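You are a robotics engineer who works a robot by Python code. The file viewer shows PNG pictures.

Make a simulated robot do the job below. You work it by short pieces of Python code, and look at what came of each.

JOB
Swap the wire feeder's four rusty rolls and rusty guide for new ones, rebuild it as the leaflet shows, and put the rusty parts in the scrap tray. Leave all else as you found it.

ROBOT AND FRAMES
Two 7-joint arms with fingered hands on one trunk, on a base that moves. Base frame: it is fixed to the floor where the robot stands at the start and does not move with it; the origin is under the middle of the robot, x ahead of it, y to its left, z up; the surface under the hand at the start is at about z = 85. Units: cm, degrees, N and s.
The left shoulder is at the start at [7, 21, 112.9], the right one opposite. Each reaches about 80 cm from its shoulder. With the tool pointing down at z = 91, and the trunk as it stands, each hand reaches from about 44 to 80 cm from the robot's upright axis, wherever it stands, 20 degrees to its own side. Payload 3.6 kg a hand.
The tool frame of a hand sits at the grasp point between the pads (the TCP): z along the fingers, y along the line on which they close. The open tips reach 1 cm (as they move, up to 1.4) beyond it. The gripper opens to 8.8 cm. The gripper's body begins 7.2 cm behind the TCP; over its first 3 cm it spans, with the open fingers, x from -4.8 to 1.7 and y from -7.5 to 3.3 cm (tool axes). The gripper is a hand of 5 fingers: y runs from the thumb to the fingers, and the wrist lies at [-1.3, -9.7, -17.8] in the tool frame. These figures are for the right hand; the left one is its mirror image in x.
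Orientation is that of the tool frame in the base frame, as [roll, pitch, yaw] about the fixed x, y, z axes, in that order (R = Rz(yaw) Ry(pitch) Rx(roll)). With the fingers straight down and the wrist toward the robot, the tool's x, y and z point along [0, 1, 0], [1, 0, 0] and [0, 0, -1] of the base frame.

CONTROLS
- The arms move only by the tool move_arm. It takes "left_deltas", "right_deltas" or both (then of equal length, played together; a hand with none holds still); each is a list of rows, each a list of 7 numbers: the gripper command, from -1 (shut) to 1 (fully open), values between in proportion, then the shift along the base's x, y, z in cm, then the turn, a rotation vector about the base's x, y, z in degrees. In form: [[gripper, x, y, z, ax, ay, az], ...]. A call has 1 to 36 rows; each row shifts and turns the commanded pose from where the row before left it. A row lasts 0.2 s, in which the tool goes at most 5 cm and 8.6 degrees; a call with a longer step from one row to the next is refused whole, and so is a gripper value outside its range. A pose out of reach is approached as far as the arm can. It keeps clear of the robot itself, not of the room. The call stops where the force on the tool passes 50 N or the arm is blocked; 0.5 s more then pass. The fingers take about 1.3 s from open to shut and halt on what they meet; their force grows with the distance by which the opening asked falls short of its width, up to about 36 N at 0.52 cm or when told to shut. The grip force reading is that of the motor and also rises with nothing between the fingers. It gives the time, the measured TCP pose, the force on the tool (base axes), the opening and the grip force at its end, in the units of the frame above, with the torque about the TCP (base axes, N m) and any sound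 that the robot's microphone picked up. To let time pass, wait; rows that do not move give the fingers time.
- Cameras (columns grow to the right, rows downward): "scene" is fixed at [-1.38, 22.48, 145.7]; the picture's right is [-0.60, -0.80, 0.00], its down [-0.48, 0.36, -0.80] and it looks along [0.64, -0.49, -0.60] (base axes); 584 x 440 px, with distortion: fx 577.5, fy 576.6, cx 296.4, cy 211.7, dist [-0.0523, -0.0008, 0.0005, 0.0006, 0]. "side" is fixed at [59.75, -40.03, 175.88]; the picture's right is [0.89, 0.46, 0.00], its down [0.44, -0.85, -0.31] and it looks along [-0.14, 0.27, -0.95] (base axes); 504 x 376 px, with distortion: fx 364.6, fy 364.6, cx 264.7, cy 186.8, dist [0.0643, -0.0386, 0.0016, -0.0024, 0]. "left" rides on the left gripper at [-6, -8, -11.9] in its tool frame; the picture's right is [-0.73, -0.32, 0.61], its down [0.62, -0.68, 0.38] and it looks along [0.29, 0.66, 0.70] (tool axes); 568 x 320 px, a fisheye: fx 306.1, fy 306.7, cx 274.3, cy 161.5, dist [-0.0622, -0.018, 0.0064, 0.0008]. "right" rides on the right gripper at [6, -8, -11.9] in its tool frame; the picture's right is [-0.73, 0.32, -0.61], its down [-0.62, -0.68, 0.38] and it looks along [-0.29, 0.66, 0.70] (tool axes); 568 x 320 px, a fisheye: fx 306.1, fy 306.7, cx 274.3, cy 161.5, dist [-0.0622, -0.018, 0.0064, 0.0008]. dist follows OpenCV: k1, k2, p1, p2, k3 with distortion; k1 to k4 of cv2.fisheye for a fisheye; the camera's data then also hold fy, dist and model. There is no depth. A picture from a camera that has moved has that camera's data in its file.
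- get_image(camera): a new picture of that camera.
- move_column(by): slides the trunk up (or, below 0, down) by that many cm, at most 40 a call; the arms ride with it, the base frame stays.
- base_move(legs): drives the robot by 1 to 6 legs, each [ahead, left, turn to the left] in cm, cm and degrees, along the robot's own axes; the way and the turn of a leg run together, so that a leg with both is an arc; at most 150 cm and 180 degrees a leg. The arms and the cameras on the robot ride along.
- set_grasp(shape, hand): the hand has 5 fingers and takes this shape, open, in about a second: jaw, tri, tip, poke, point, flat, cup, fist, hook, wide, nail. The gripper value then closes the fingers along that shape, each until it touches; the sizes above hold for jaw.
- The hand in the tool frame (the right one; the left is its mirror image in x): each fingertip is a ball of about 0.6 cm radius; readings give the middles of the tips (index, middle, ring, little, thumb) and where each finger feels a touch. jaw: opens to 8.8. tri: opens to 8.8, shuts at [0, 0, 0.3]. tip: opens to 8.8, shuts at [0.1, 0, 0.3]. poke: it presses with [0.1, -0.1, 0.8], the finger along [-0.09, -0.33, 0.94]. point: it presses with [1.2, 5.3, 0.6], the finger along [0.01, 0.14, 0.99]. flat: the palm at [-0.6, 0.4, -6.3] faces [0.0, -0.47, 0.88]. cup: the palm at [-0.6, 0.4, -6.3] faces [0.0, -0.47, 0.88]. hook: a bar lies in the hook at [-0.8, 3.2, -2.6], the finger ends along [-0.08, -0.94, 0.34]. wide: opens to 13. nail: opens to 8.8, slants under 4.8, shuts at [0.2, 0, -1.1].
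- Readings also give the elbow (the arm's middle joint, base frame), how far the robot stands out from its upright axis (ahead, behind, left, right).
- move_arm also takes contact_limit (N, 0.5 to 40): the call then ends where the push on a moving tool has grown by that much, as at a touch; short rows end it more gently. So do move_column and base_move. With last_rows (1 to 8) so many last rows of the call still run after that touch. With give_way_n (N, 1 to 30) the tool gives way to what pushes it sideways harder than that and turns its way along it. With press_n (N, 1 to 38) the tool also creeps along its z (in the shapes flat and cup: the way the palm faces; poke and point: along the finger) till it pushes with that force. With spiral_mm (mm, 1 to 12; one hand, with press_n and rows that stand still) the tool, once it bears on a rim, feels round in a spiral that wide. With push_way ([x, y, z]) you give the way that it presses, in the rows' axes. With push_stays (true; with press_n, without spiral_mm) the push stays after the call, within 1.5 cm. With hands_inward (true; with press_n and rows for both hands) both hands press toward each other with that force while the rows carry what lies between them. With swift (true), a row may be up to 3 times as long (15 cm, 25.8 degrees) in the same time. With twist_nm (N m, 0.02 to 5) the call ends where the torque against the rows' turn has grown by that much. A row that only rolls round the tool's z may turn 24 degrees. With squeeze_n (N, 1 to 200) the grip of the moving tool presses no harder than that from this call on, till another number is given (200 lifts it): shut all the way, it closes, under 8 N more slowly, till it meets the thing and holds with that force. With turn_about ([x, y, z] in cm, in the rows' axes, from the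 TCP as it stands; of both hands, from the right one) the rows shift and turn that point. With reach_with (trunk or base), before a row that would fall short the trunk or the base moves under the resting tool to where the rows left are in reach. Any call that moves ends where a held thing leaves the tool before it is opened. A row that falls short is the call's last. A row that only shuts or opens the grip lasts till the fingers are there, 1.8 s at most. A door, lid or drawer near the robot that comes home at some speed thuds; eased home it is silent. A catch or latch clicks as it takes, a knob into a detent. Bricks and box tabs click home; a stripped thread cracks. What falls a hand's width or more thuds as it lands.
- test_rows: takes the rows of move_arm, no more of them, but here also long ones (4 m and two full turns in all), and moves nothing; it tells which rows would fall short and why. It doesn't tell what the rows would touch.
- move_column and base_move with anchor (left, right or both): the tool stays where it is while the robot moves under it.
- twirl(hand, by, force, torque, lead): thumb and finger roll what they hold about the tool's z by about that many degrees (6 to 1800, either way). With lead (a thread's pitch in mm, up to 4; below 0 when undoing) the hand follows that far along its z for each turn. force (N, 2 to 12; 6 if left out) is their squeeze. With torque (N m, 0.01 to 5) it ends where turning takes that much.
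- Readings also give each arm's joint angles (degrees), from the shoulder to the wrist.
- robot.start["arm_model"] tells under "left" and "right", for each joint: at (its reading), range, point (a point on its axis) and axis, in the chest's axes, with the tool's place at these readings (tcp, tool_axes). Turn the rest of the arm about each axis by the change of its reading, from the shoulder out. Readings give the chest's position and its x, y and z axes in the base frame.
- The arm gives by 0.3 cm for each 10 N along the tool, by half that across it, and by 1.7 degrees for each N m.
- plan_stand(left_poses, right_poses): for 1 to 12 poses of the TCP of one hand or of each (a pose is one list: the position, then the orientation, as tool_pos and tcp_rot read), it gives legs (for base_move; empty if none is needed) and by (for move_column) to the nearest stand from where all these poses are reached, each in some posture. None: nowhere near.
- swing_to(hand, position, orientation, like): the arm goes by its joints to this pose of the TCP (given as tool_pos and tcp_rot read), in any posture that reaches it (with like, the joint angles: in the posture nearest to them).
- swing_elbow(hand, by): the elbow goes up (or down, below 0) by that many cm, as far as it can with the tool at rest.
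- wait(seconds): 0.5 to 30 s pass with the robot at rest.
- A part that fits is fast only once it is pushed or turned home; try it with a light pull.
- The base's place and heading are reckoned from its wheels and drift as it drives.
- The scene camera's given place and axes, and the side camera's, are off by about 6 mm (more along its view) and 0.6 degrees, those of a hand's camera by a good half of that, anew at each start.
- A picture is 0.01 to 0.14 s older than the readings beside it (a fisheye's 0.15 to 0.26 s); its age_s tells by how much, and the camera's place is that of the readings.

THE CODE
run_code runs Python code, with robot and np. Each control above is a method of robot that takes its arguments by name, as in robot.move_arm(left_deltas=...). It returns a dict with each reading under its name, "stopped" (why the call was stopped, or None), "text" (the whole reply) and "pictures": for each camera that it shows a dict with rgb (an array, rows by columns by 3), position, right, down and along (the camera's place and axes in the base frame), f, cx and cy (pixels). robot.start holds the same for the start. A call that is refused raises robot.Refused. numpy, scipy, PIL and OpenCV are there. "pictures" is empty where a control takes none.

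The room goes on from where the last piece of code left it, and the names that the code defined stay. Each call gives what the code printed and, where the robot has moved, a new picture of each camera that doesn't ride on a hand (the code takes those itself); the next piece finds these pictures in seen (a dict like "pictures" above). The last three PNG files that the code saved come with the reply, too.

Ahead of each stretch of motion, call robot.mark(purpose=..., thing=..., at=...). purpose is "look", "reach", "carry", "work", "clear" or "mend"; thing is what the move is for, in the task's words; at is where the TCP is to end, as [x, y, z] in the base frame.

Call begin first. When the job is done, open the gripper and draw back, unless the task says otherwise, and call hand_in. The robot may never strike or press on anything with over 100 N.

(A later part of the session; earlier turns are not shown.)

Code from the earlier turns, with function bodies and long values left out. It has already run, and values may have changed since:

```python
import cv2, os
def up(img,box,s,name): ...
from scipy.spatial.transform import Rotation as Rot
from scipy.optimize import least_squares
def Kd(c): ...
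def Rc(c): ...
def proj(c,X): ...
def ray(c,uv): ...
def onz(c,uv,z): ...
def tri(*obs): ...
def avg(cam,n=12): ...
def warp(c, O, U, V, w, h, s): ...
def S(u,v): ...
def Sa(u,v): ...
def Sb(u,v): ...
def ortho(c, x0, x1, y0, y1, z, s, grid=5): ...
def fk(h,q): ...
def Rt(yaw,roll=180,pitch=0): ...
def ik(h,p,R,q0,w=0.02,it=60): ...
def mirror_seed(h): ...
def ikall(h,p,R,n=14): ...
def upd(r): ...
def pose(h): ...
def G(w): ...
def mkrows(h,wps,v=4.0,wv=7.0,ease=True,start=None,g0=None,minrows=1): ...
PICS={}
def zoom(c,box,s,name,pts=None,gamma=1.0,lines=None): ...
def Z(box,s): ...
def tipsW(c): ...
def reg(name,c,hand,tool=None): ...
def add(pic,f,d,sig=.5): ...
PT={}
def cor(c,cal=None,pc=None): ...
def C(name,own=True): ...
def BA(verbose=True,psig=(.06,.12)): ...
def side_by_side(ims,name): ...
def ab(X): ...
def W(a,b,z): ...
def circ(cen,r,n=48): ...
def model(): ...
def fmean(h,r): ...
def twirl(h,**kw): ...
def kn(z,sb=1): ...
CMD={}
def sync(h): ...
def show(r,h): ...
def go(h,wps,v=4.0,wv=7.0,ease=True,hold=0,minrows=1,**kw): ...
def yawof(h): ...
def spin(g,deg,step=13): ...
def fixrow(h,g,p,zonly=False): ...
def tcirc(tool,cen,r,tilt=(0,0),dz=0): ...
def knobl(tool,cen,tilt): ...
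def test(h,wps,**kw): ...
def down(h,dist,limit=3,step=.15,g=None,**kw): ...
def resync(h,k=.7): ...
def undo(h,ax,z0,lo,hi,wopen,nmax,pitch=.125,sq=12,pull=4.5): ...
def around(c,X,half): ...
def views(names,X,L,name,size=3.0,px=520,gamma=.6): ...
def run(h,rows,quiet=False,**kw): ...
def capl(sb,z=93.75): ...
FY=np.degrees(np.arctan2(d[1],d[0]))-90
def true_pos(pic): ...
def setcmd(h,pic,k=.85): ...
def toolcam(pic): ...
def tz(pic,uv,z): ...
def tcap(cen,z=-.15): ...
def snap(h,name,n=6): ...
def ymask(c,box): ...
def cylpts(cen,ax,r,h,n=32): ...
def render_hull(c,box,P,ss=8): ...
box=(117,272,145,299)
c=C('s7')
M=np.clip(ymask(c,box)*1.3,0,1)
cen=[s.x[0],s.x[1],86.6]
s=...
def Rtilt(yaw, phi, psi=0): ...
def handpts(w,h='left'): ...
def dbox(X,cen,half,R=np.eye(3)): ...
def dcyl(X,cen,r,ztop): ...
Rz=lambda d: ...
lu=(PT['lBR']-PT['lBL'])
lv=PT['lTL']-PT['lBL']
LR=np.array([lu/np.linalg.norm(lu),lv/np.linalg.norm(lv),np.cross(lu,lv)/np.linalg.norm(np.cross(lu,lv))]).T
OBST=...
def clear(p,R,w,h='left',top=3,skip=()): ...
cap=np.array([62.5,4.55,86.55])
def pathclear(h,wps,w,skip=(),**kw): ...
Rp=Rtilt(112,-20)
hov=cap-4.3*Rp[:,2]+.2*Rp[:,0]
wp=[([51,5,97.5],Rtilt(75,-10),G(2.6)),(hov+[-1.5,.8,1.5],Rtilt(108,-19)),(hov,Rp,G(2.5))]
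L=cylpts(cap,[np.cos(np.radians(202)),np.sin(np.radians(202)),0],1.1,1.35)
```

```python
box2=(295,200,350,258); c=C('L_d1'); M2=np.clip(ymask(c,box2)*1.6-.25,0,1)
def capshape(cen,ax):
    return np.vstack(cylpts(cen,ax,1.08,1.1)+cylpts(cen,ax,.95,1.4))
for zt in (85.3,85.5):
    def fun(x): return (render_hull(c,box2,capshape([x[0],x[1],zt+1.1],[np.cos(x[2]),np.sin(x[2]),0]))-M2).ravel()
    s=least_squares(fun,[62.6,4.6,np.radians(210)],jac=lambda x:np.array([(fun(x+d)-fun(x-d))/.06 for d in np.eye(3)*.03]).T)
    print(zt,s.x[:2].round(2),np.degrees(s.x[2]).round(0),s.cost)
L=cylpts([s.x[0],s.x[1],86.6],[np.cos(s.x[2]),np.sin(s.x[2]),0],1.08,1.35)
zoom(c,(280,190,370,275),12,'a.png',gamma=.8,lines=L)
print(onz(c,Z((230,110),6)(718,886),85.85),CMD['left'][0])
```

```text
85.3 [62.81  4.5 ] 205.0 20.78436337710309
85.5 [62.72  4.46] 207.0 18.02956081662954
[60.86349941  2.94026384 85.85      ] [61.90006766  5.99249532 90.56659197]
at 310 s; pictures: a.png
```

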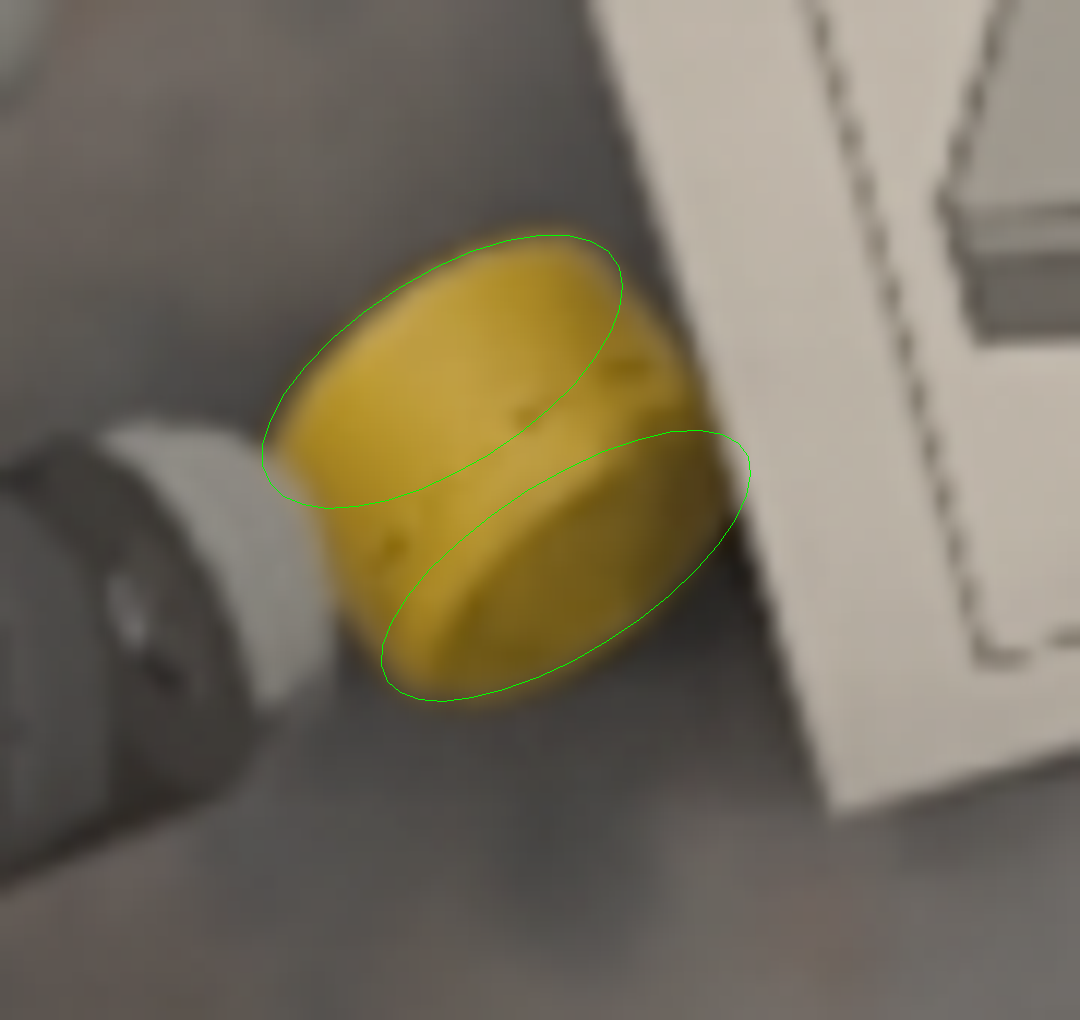

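```python
cap=np.array([62.73,4.47,86.58]); Rp=Rtilt(114,-20)
resync('left',.7)
tgt=cap-.3*Rp[:,2]+.12*Rp[:,0]
r=go('left',[(tgt-2.5*Rp[:,2],Rp),(tgt,Rp)],v=.6,ease=False,contact_limit=3)
snap('left','L_d2'); L=cylpts(cap,[np.cos(np.radians(207)),np.sin(np.radians(207)),0],1.08,1.35)
zoom(C('L_d2'),(230,140,380,290),7,'a.png',gamma=.8,lines=L,pts=tipsW(PICS['L_d2']))
```

```text
t 312.6 stop None pos [62.61, 4.68, 86.91] rot [179.8, 19.2, 113.6] F [-0.6, 0.1, 0.1] T [-0.01, 0.03, -0.01] w 2.23 ff 0.0 q [71, 4, -101, 36, 51, -38, 88]
at 313 s; pictures: scene, side, a.png
```

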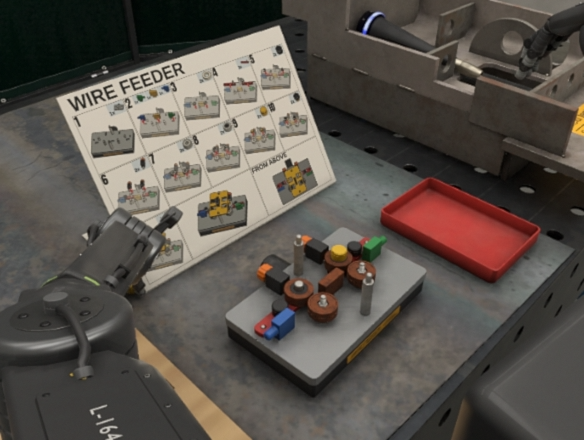

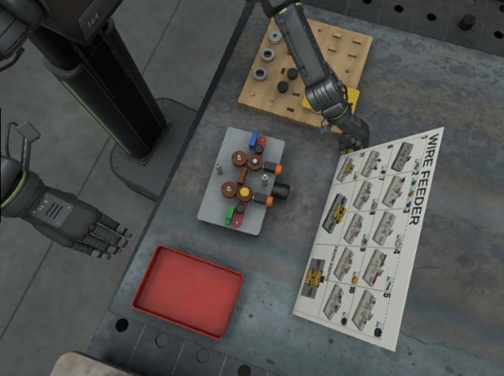

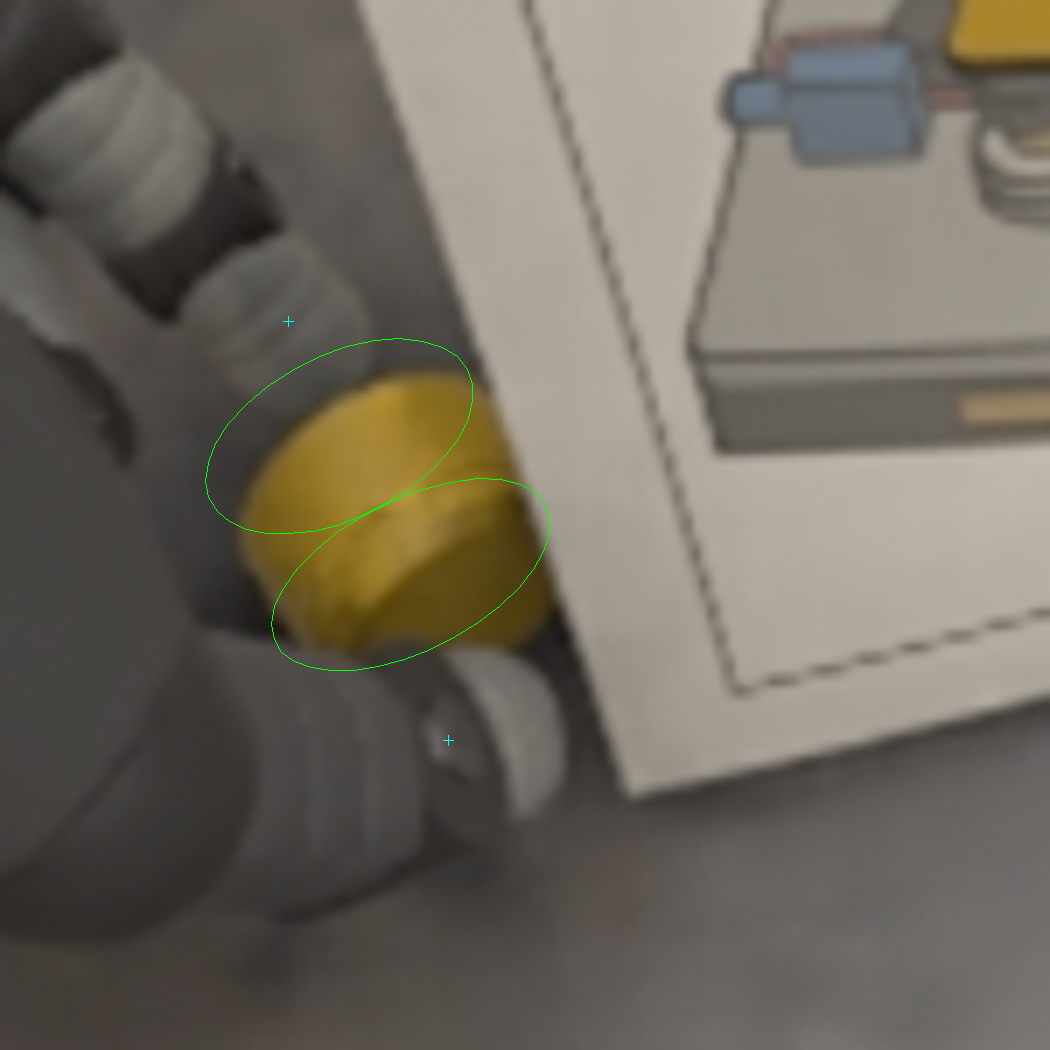

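```python
r=run('left',[[-1,0,0,0,0,0,0]]+[[-1,0,0,0,0,0,0]]*2,squeeze_n=6); print(r['left_fingertips'],r.get('left_touch'))
snap('left','L_d3'); 
zoom(C('L_d3'),(230,140,380,290),5,'a.png',gamma=.8,pts=tipsW(PICS['L_d3']))
```

```text
t 314.3 stop None pos [62.63, 4.71, 86.91] rot [179.8, 19.1, 113.6] F [0.03, -0.07, 0.2] T [-0.02, -0.01, 0.03] w 0.36 ff 5.7 q [71, 4, -101, 36, 51, -38, 88]
[[-0.05, 0.84, 0.33], [0.82, -0.33, -4.59], [2.1, -0.67, -5.19], [3.04, -0.69, -5.61], [-0.01, -0.96, 0.35]] [[-0.16, 0.8, 0.18], None, None, None, [0.07, -0.52, 0.23]]
at 314 s; pictures: scene, side, a.png
```

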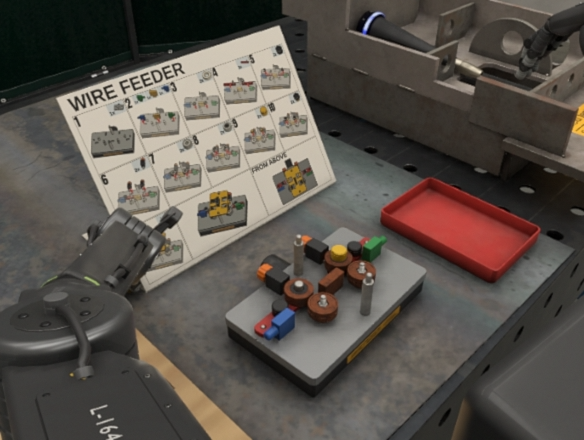

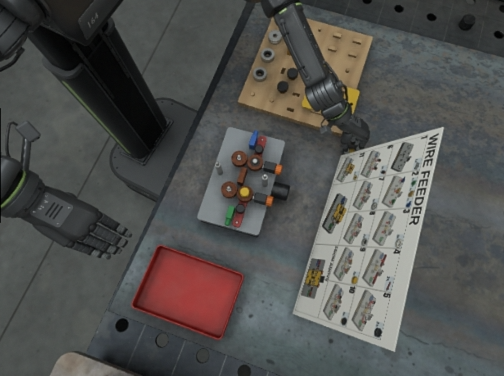

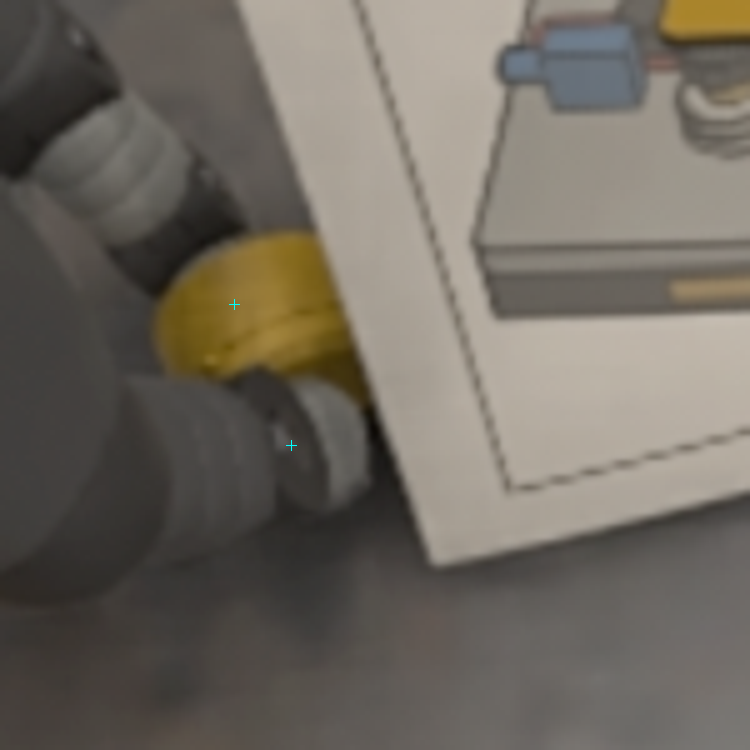

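```python
OBST['pegs']=lambda X:np.minimum(dcyl(X,PT['peg0'],.6,87.55),dcyl(X,PT['peg1'],.6,87.55))
for S_ in ([53.5,.5],[54.5,1],[52.5,1.5]):
  for Y2 in (8,18,28):
    R=Rtilt(Y2,50); c0=np.array([*S_,86.55]); print(S_,Y2,clear(c0-.3*R[:,2],R,3.2,top=3,skip=['table']),clear(c0-.3*R[:,2],R,3.2,top=1))
for S_ in ([34.2,8.3],[34.5,13.6]):
  for phi in (-10,-20):
    R=Rtilt(12,phi); c0=np.array([*S_,88.15]); print(S_,phi,clear(c0-.3*R[:,2],R,3.2,top=4))
S1=np.array([54,1,86.55]); R1=Rtilt(108,-8); R2=Rtilt(18,50); R3=Rtilt(12,-12)
test('left',[([60.5,5,89.5],None),(S1+[0,0,2],R1),(S1+[0,0,.3],R1),(S1+[-1,0,5],R1),(S1-5*R2[:,2],R2),(S1-.3*R2[:,2],R2)])
test('left',[(S1-.3*R2[:,2],R2),(S1+[-2,0,5],R2),([38,7,94],R3),([34.2,8.3,88.4],R3)])
```

```text
[53.5, 0.5] 8 [(0.3, 'board', 58), (0.5, 'feeder', 48), (0.6, 'pegs', 58)] [(0.3, 'board', 58)]
[53.5, 0.5] 18 [(0.6, 'board', 58), (0.6, 'feeder', 48), (2.1, 'pegs', 58)] [(0.5, 'table', 0)]
[53.5, 0.5] 28 [(0.7, 'feeder', 49), (1.0, 'fparts', 60), (2.3, 'board', 58)] [(0.5, 'table', 0)]
[54.5, 1] 8 [(0.3, 'board', 58), (1.0, 'feeder', 48), (1.0, 'pegs', 58)] [(0.3, 'board', 58)]
[54.5, 1] 18 [(0.5, 'board', 58), (1.1, 'feeder', 49), (2.0, 'pegs', 58)] [(0.5, 'board', 58)]
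[54.5, 1] 28 [(1.2, 'feeder', 50), (1.8, 'fparts', 60), (2.0, 'board', 58)] [(0.5, 'table', 0)]
[52.5, 1.5] 8 [(-0.1, 'feeder', 14), (0.0, 'pegs', 58), (0.3, 'board', 58)] [(-0.1, 'feeder', 14)]
[52.5, 1.5] 18 [(0.3, 'board', 58), (0.3, 'feeder', 14), (1.2, 'pegs', 58)] [(0.3, 'board', 58)]
[52.5, 1.5] 28 [(0.5, 'feeder', 48), (1.4, 'board', 58), (1.6, 'fparts', 60)] [(0.5, 'feeder', 48)]
[34.2, 8.3] -10 [(0.4, 'board', 0), (1.6, 'roll1', 19), (1.9, 'kA', 21), (2.1, 'table', 0)]
[34.2, 8.3] -20 [(0.4, 'board', 0), (1.5, 'kA', 22), (1.8, 'roll1', 19), (2.1, 'table', 0)]
[34.5, 13.6] -10 [(0.4, 'board', 0), (1.1, 'kA', 6), (1.2, 'roll1', 15), (2.1, 'table', 0)]
[34.5, 13.6] -20 [(0.4, 'board', 0), (0.6, 'kA', 38), (1.2, 'roll1', 15), (1.8, 'kB', 44)]
every row is in reach
every row is in reach
at 314 s; pictures: scene, side
```

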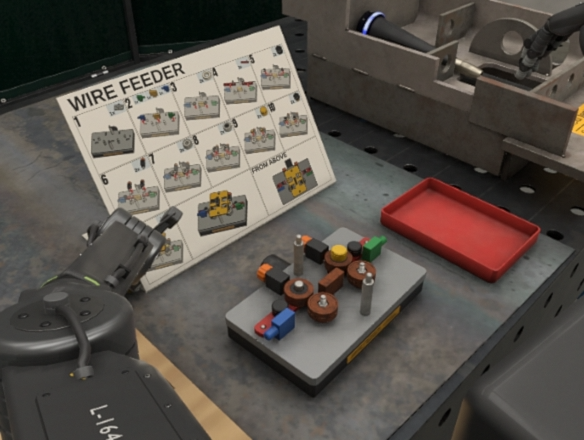

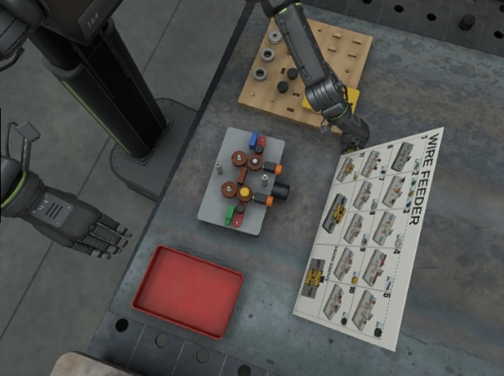

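```python
p,R=CMD['left']; S1=np.array([55,1,86.55]); R1=Rtilt(119,-12)
wp=[(p+[-.4,.7,1.6],None,None,1.0),([58.3,4,89.5],Rtilt(116,-16),None,2.5),(S1+[0,0,2],R1,None,2.5),(S1+[0,0,1.0],R1,None,1.5)]
pathclear('left',wp,.8); test('left',wp+[(S1,None)])
robot.mark(purpose='mend',thing='dropped yellow cap, lay it in the open for a new grip',at=S1.round(1).tolist())
r=go('left',wp,squeeze_n=6)
snap('left','L_d4'); 
zoom(C('L_d4'),(230,140,380,290),6,'a.png',gamma=.8,pts=tipsW(PICS['L_d4']))
snap('right','R8'); snap('scene','s9'); snap('side','d9'); views(['R8','s9','d9'],pose('left')[0],None,'b.png')
```

```text
clearance [(0.6, 'leaflet', 16, 0), (0.9, 'leaflet', 15, 1), (1.3, 'leaflet', 15, 2)] rows 8
every row is in reach
t 316.4 stop None pos [54.99, 1.09, 87.57] rot [179.6, 11.2, 118.7] F [-0.1, -0.3, -0.2] T [0.0, 0.0, -0.02] w 0.2 ff 5.9 q [74, 7, -106, 61, 41, -62, 109]
at 316 s; pictures: scene, side, a.png, b.png
```

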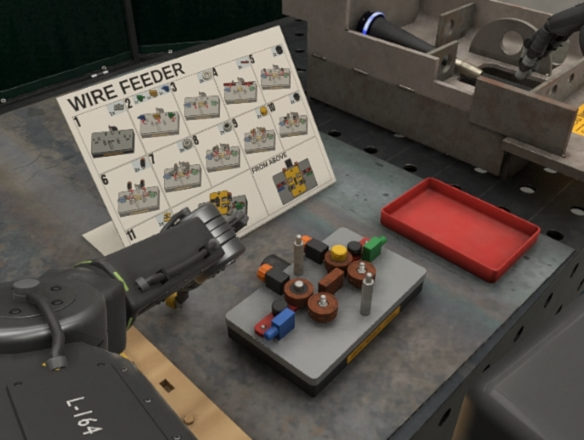

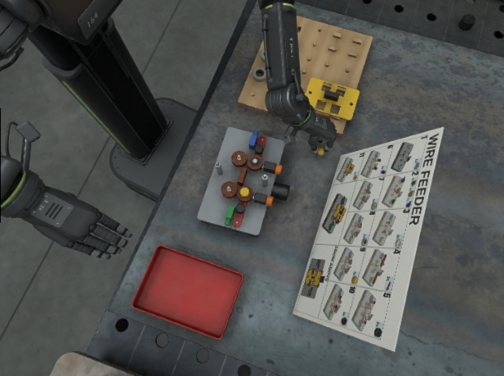

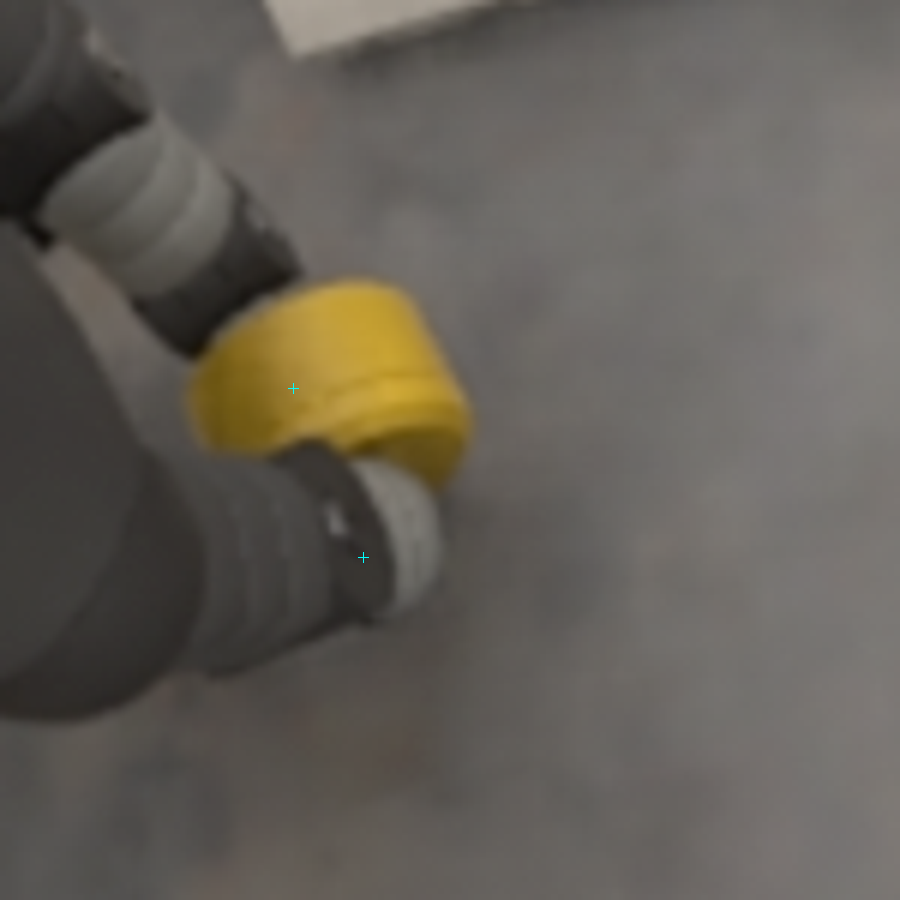

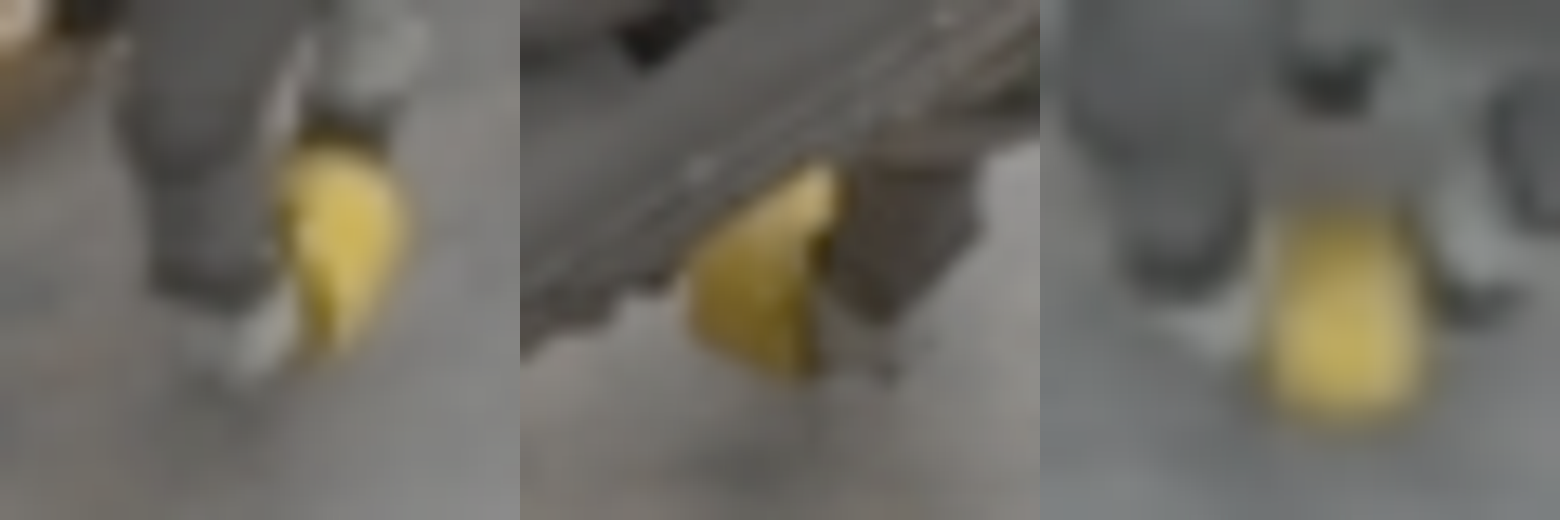

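```python
r=go('left',[(CMD['left'][0]+[0,0,-.3],Rtilt(119,-12,7))],wv=4,ease=False,quiet=True)
r=down('left',.9,2.5,step=.1)
r=run('left',[[G(1.2),0,0,0,0,0,0],[G(2),0,0,0,0,0,0],[G(3.4),0,0,0,0,0,0]])
snap('left','L_d5'); zoom(C('L_d5'),(230,140,380,290),6,'a.png',gamma=.8,pts=tipsW(PICS['L_d5']))
snap('right','R8'); snap('scene','s9'); snap('side','d9'); views(['R8','s9','d9'],pose('left')[0],None,'b.png')
```

```text
t 319.0 stop stopped in row 7 (left hand): the force on the tool changed by as much pos [54.88, 1.05, 86.94] rot [-173.5, 11.1, 118.9] F [0.7, -0.1, 0.6] T [0.02, -0.02, 0.0] w 0.18 ff 5.9 q [74, 6, -104, 57, 50, -58, 102]
t 321.2 stop None pos [54.86, 1.05, 86.94] rot [-173.5, 11.1, 118.9] F [-0.04, -0.22, 0.22] T [-0.03, -0.01, 0.04] w 3.51 ff 0.0 q [74, 6, -104, 57, 50, -58, 102]
at 321 s; pictures: scene, side, a.png, b.png
```

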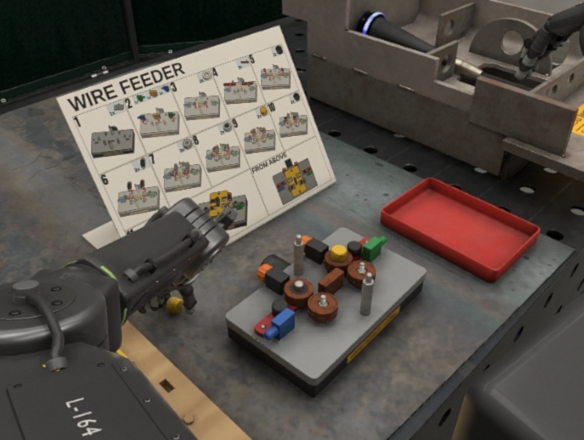

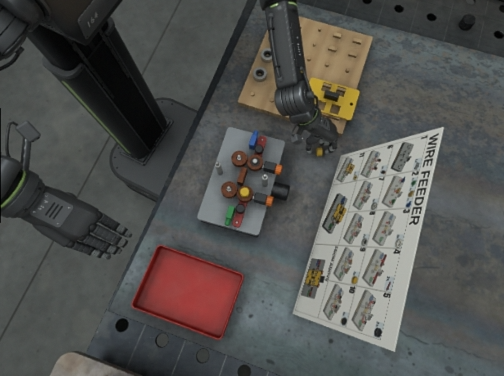

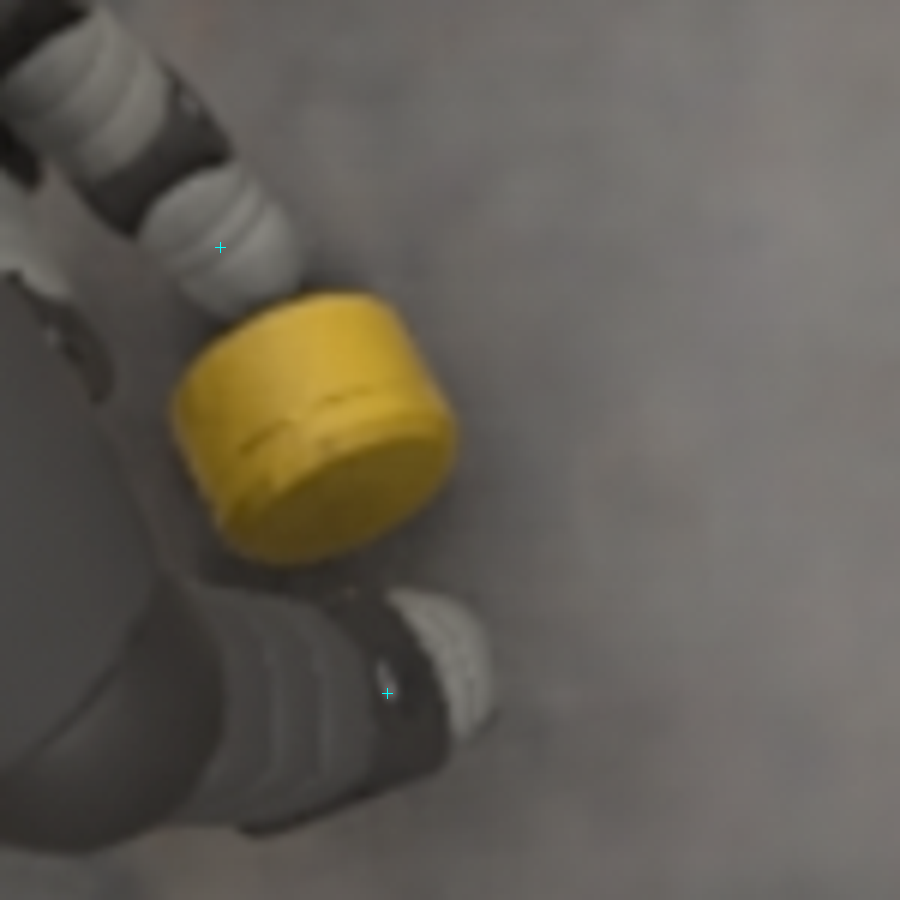

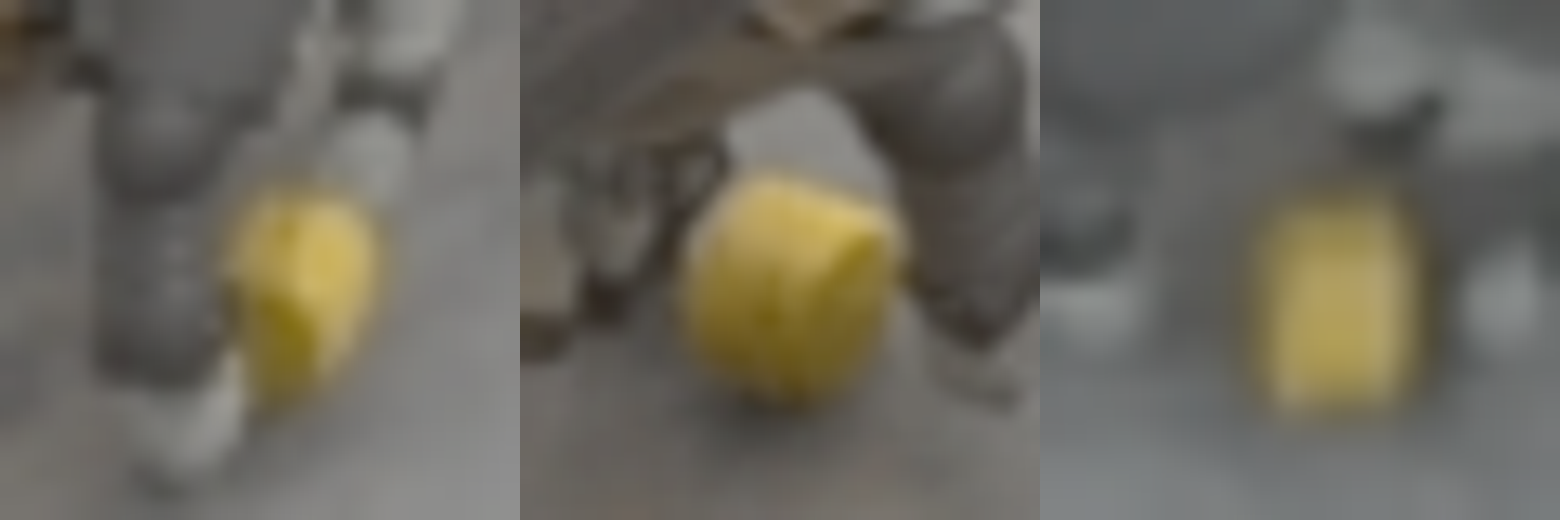

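```python
def njac(fun,n,h=.03): return lambda x:np.array([(fun(x+d)-fun(x-d))/(2*h) for d in np.eye(n)*h]).T
def ymask2(c,box):
    a=c['rgb'][box[1]:box[3],box[0]:box[2]].astype(float); y=((a[...,0]+a[...,1])/2-a[...,2])/(a.sum(2)/3+5)
    return np.clip((y-.25)/.55,0,1)
c=C('L_d5'); box2=(252,182,313,240); M2=ymask2(c,box2)
def capshape2(cen,ax,r,h): return np.vstack(cylpts(cen,ax,r,h-.25)+cylpts(cen,ax,r-.1,h))
def fun(x): return (render_hull(c,box2,capshape2([x[0],x[1],86.55],[np.cos(x[2]),np.sin(x[2]),0],x[3],x[4]))-M2).ravel()
s=least_squares(fun,[55,1,np.radians(205),1.08,1.35],jac=njac(fun,5)); print(s.x.round(2),np.degrees(s.x[2]),s.cost)
cap=np.array([s.x[0],s.x[1],86.55]); Y2=np.degrees(s.x[2])-180
R2=Rtilt(Y2,43); tgt=cap-.3*R2[:,2]
print(clear(tgt,R2,3.3,top=4))
p,R=CMD['left']
wp=[(p+[-.2,.3,3.0],None,G(3.4)),(cap+[-1.2,0,5],Rtilt(70,18)),(tgt-3*R2[:,2]+[0,0,.6],R2)]
pathclear('left',wp,3.4); test('left',wp+[(tgt,R2)])
```

```text
[55.09  0.9   3.65  1.07  1.46] 209.3183798156759 2.401675325970589
[(0.5, 'table', 0), (2.1, 'fparts', 58), (2.3, 'feeder', 29), (3.4, 'board', 58)]
clearance [(1.2, 'fparts', 58, 14), (1.5, 'fparts', 58, 13), (1.5, 'fparts', 58, 15)] rows 17
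every row is in reach
at 321 s; pictures: scene, side
```

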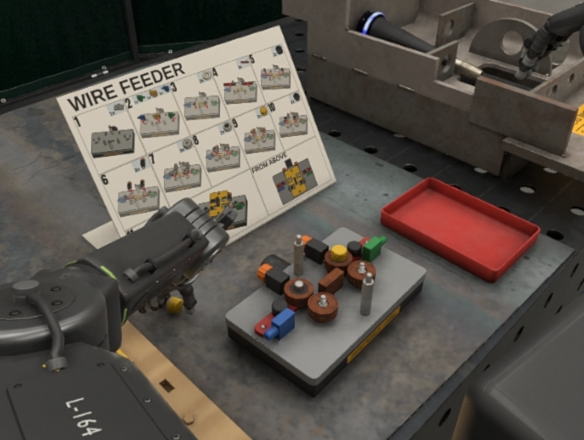

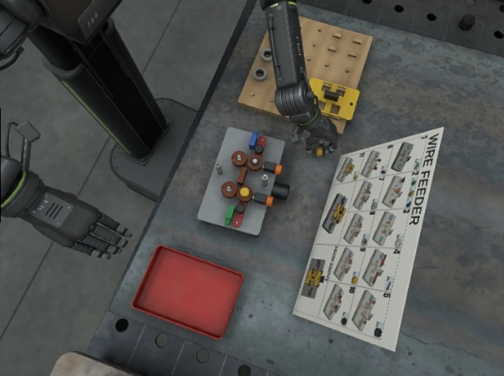

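```python
R2=Rtilt(28,43); tgt=cap-.3*R2[:,2]
wp=[(p+[-.2,.3,3.0],None,G(3.4)),(cap+[-.3,.5,5.5],Rtilt(68,14)),(tgt+[0,0,2.2],R2)]
pathclear('left',wp,3.4)
robot.mark(purpose='mend',thing='dropped yellow cap, new grip across its diameter',at=tgt.round(1).tolist())
r=go('left',wp)
snap('left','L_d6'); L=cylpts(cap,[np.cos(np.radians(209)),np.sin(np.radians(209)),0],1.07,1.42)
zoom(C('L_d6'),(210,140,380,300),6,'a.png',gamma=.8,pts=tipsW(PICS['L_d6']),lines=L)
snap('right','R8'); snap('scene','s9'); snap('side','d9'); views(['R8','s9','d9'],cap+[0,0,1],L,'b.png',size=4)
```

```text
clearance [(1.8, 'fparts', 58, 15), (1.9, 'fparts', 58, 14), (2.3, 'fparts', 58, 16)] rows 18
t 325.5 stop None pos [54.97, 0.76, 88.78] rot [179.9, -43.7, 27.9] F [-0.2, -0.5, -0.1] T [0.02, -0.05, -0.01] w 3.55 ff 0.0 q [79, 13, -118, 76, 14, -38, 41]
at 325 s; pictures: scene, side, a.png, b.png
```

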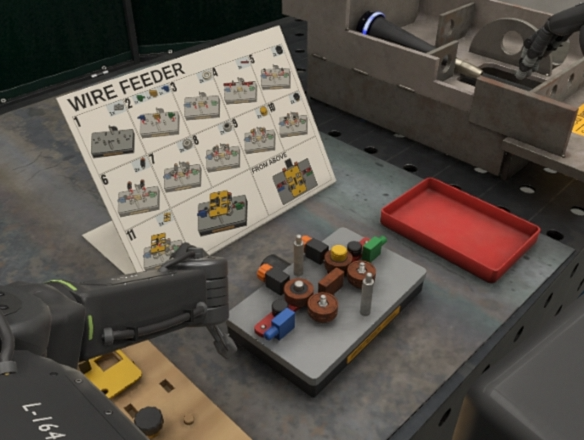

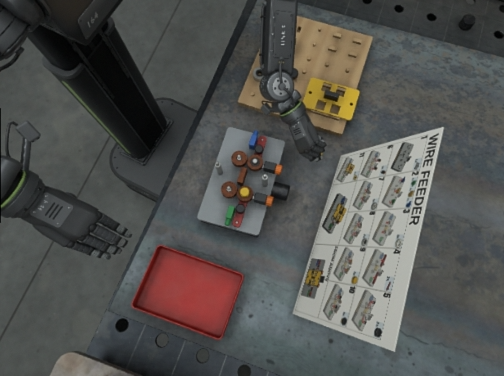

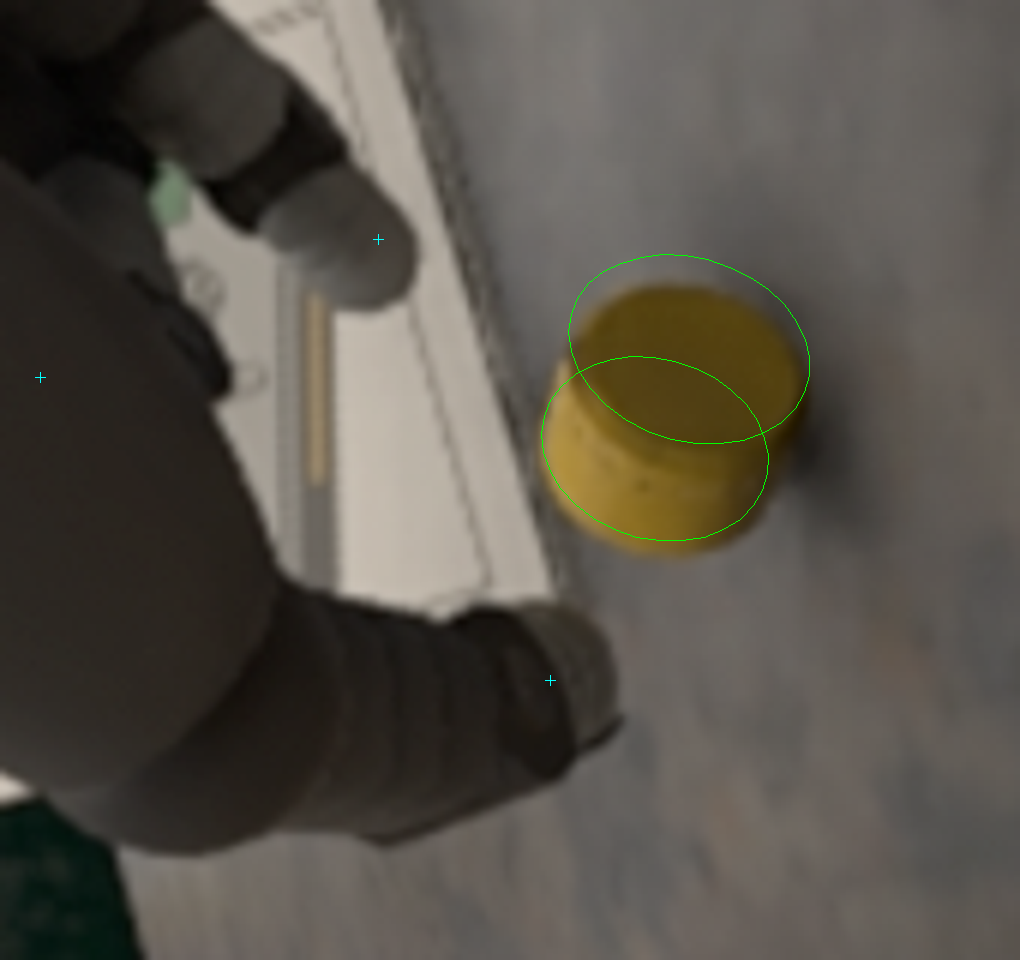

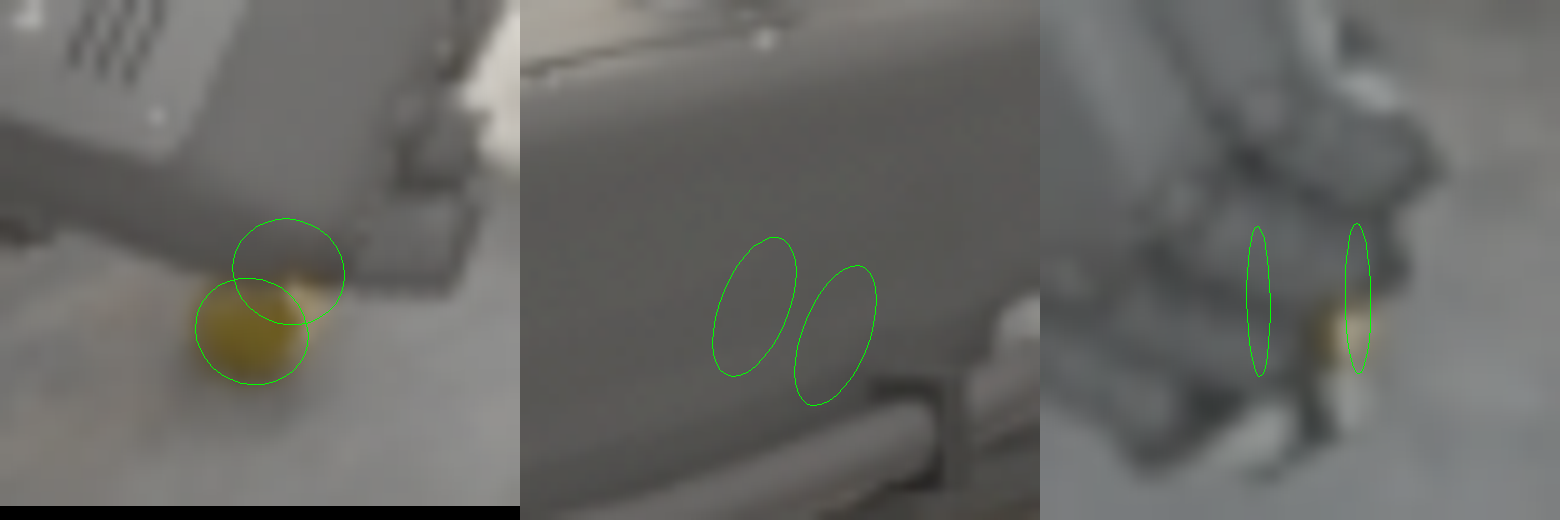

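```python
resync('left',.6)
tgt=cap+[0,.17,0]-.3*R2[:,2]
r=go('left',[(tgt,R2)],v=.6,ease=False,contact_limit=3)
snap('left','L_d7'); L=cylpts(cap+[0,.17,0],[np.cos(np.radians(209)),np.sin(np.radians(209)),0],1.07,1.42)
zoom(C('L_d7'),(210,140,380,300),6,'a.png',gamma=.7,pts=tipsW(PICS['L_d7']),lines=L)
```

```text
t 327.0 stop None pos [54.9, 1.03, 86.78] rot [179.8, -43.7, 27.8] F [0.8, 0.0, -0.1] T [0.0, 0.01, -0.01] w 3.55 ff 0.1 q [76, 13, -117, 72, 11, -37, 41]
at 327 s; pictures: scene, side, a.png
```

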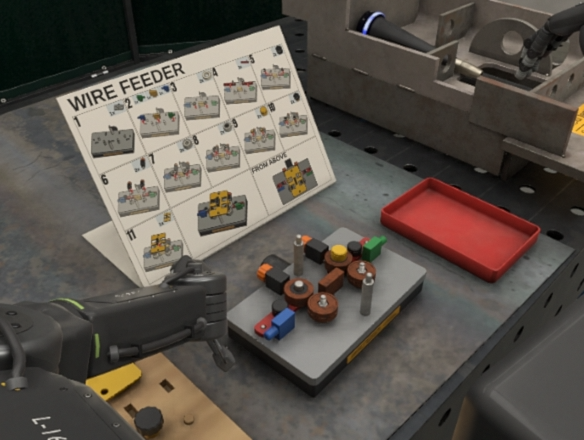

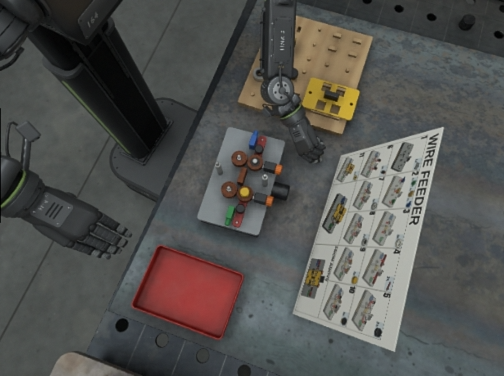

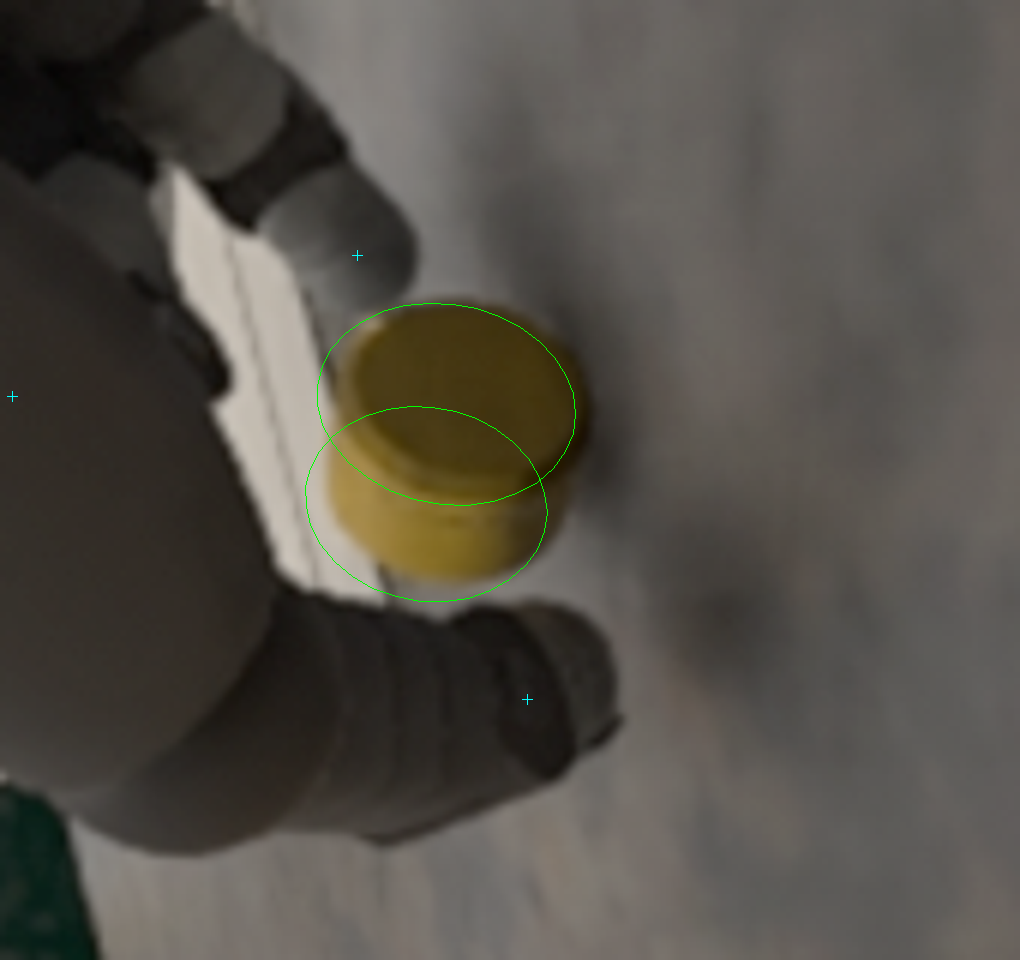

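```python
r=run('left',[[G(3.4),0,-.03,-.16,0,0,0],[-1,0,0,0,0,0,0]],squeeze_n=5); print(r['left_fingertips'],r.get('left_touch'))
snap('left','L_d8')
r=run('left',[[-1,0,0,.6,0,0,0],[-1,0,.2,1.2,0,0,0],[-1,0,.2,.8,0,0,0]],squeeze_n=5); print(r['left_fingertips'],r.get('left_touch'))
snap('left','L_d9')
side_by_side([zoom(C(n),(220,150,360,290),5.5,None,gamma=.7) for n in ['L_d8','L_d9']],'a.png')
```

```text
t 329.1 stop None pos [54.98, 0.94, 86.71] rot [179.8, -43.7, 27.8] F [0.2, -0.4, -0.1] T [0.02, 0.01, 0.01] w 1.94 ff 5.0 q [76, 13, -117, 72, 11, -37, 41]
[[-0.13, 1.46, 0.32], [0.64, -0.29, -4.62], [2.14, -0.62, -5.15], [3.05, -0.7, -5.59], [0.08, -1.54, 0.14]] [[-0.06, 1.09, 0.29], None, None, None, [0.03, -1.01, 0.18]]
t 330.2 stop None pos [54.77, 1.53, 89.24] rot [179.9, -43.8, 27.6] F [-0.1, 0.1, 0.0] T [0.02, 0.0, -0.02] w 1.92 ff 5.0 q [79, 15, -117, 77, 14, -38, 40]
[[-0.13, 1.46, 0.32], [0.67, -0.31, -4.68], [2.06, -0.54, -5.32], [2.99, -0.6, -5.81], [0.08, -1.54, 0.14]] [[-0.06, 1.22, 0.34], None, None, None, [-0.04, -1.02, 0.22]]
at 330 s; pictures: scene, side, a.png
```

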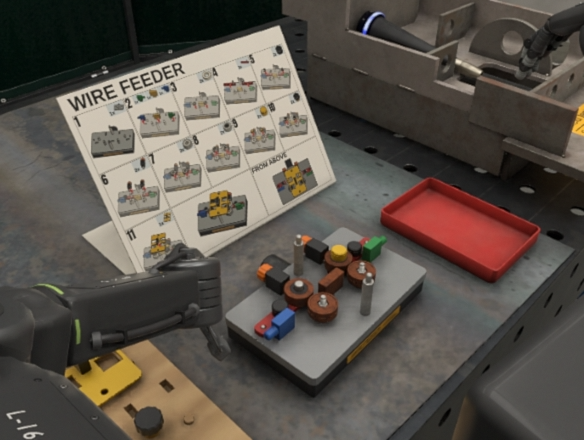

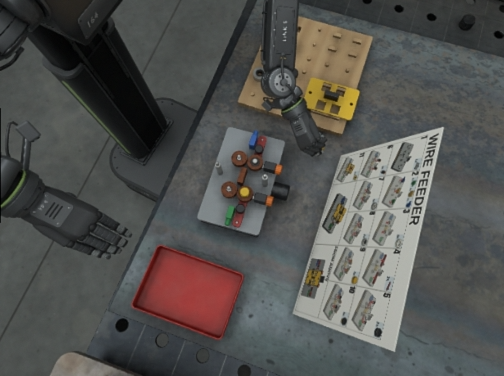

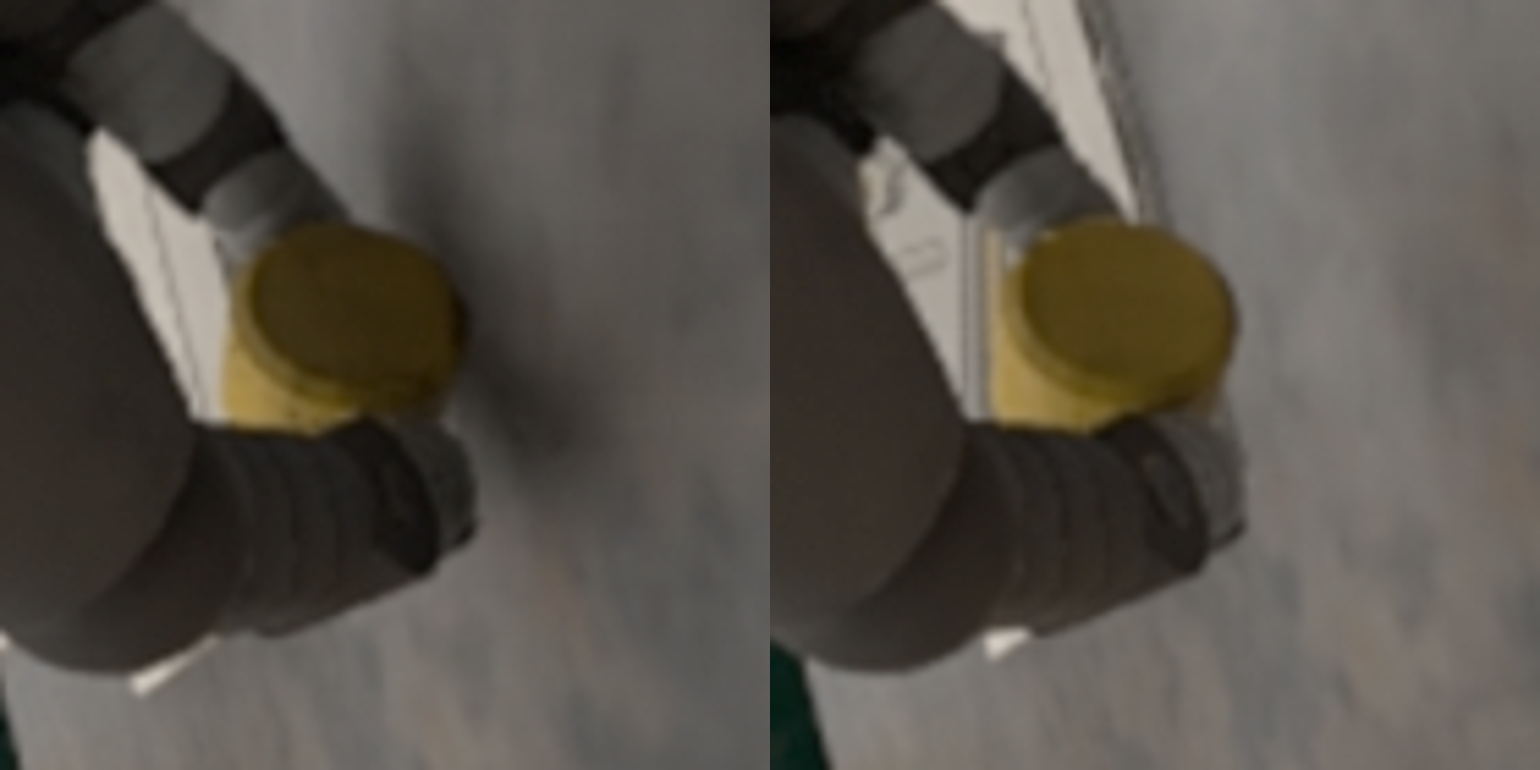

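```python
Cs=np.array([34.2,8.3,88.2])
for y,phi in [(5,-25),(5,-32),(-3,-32),(12,-30)]:
    R=Rtilt(y,phi); print(y,phi,clear(Cs-[0,0,.3]-.3*R[:,2],R,3.2,top=4))
R3=Rtilt(4,-30); t3=Cs-.3*R3[:,2]
wp=[([51,3,92],Rtilt(22,25)),([39,7,92.5],Rtilt(9,-16)),(t3+[0,0,2.2],R3),(t3+[0,0,.7],R3,None,1.5)]
pathclear('left',wp,2.2); test('left',wp+[(t3-[0,0,.5],R3)])
```

```text
5 -25 [(0.2, 'board', 0), (0.9, 'kA', 22), (1.9, 'table', 0), (2.1, 'roll1', 19)]
5 -32 [(0.2, 'board', 0), (0.5, 'kA', 22), (1.8, 'pegs', 38), (1.9, 'table', 0)]
-3 -32 [(0.2, 'board', 0), (0.3, 'kA', 22), (1.9, 'pegs', 38), (1.9, 'table', 0)]
12 -30 [(0.2, 'board', 0), (0.9, 'kA', 22), (1.8, 'roll1', 19), (1.9, 'pegs', 38)]
clearance [(1.2, 'board', 0, 13), (1.5, 'kA', 21, 12), (2.1, 'kA', 15, 10)] rows 14
every row is in reach
at 330 s; pictures: scene, side
```

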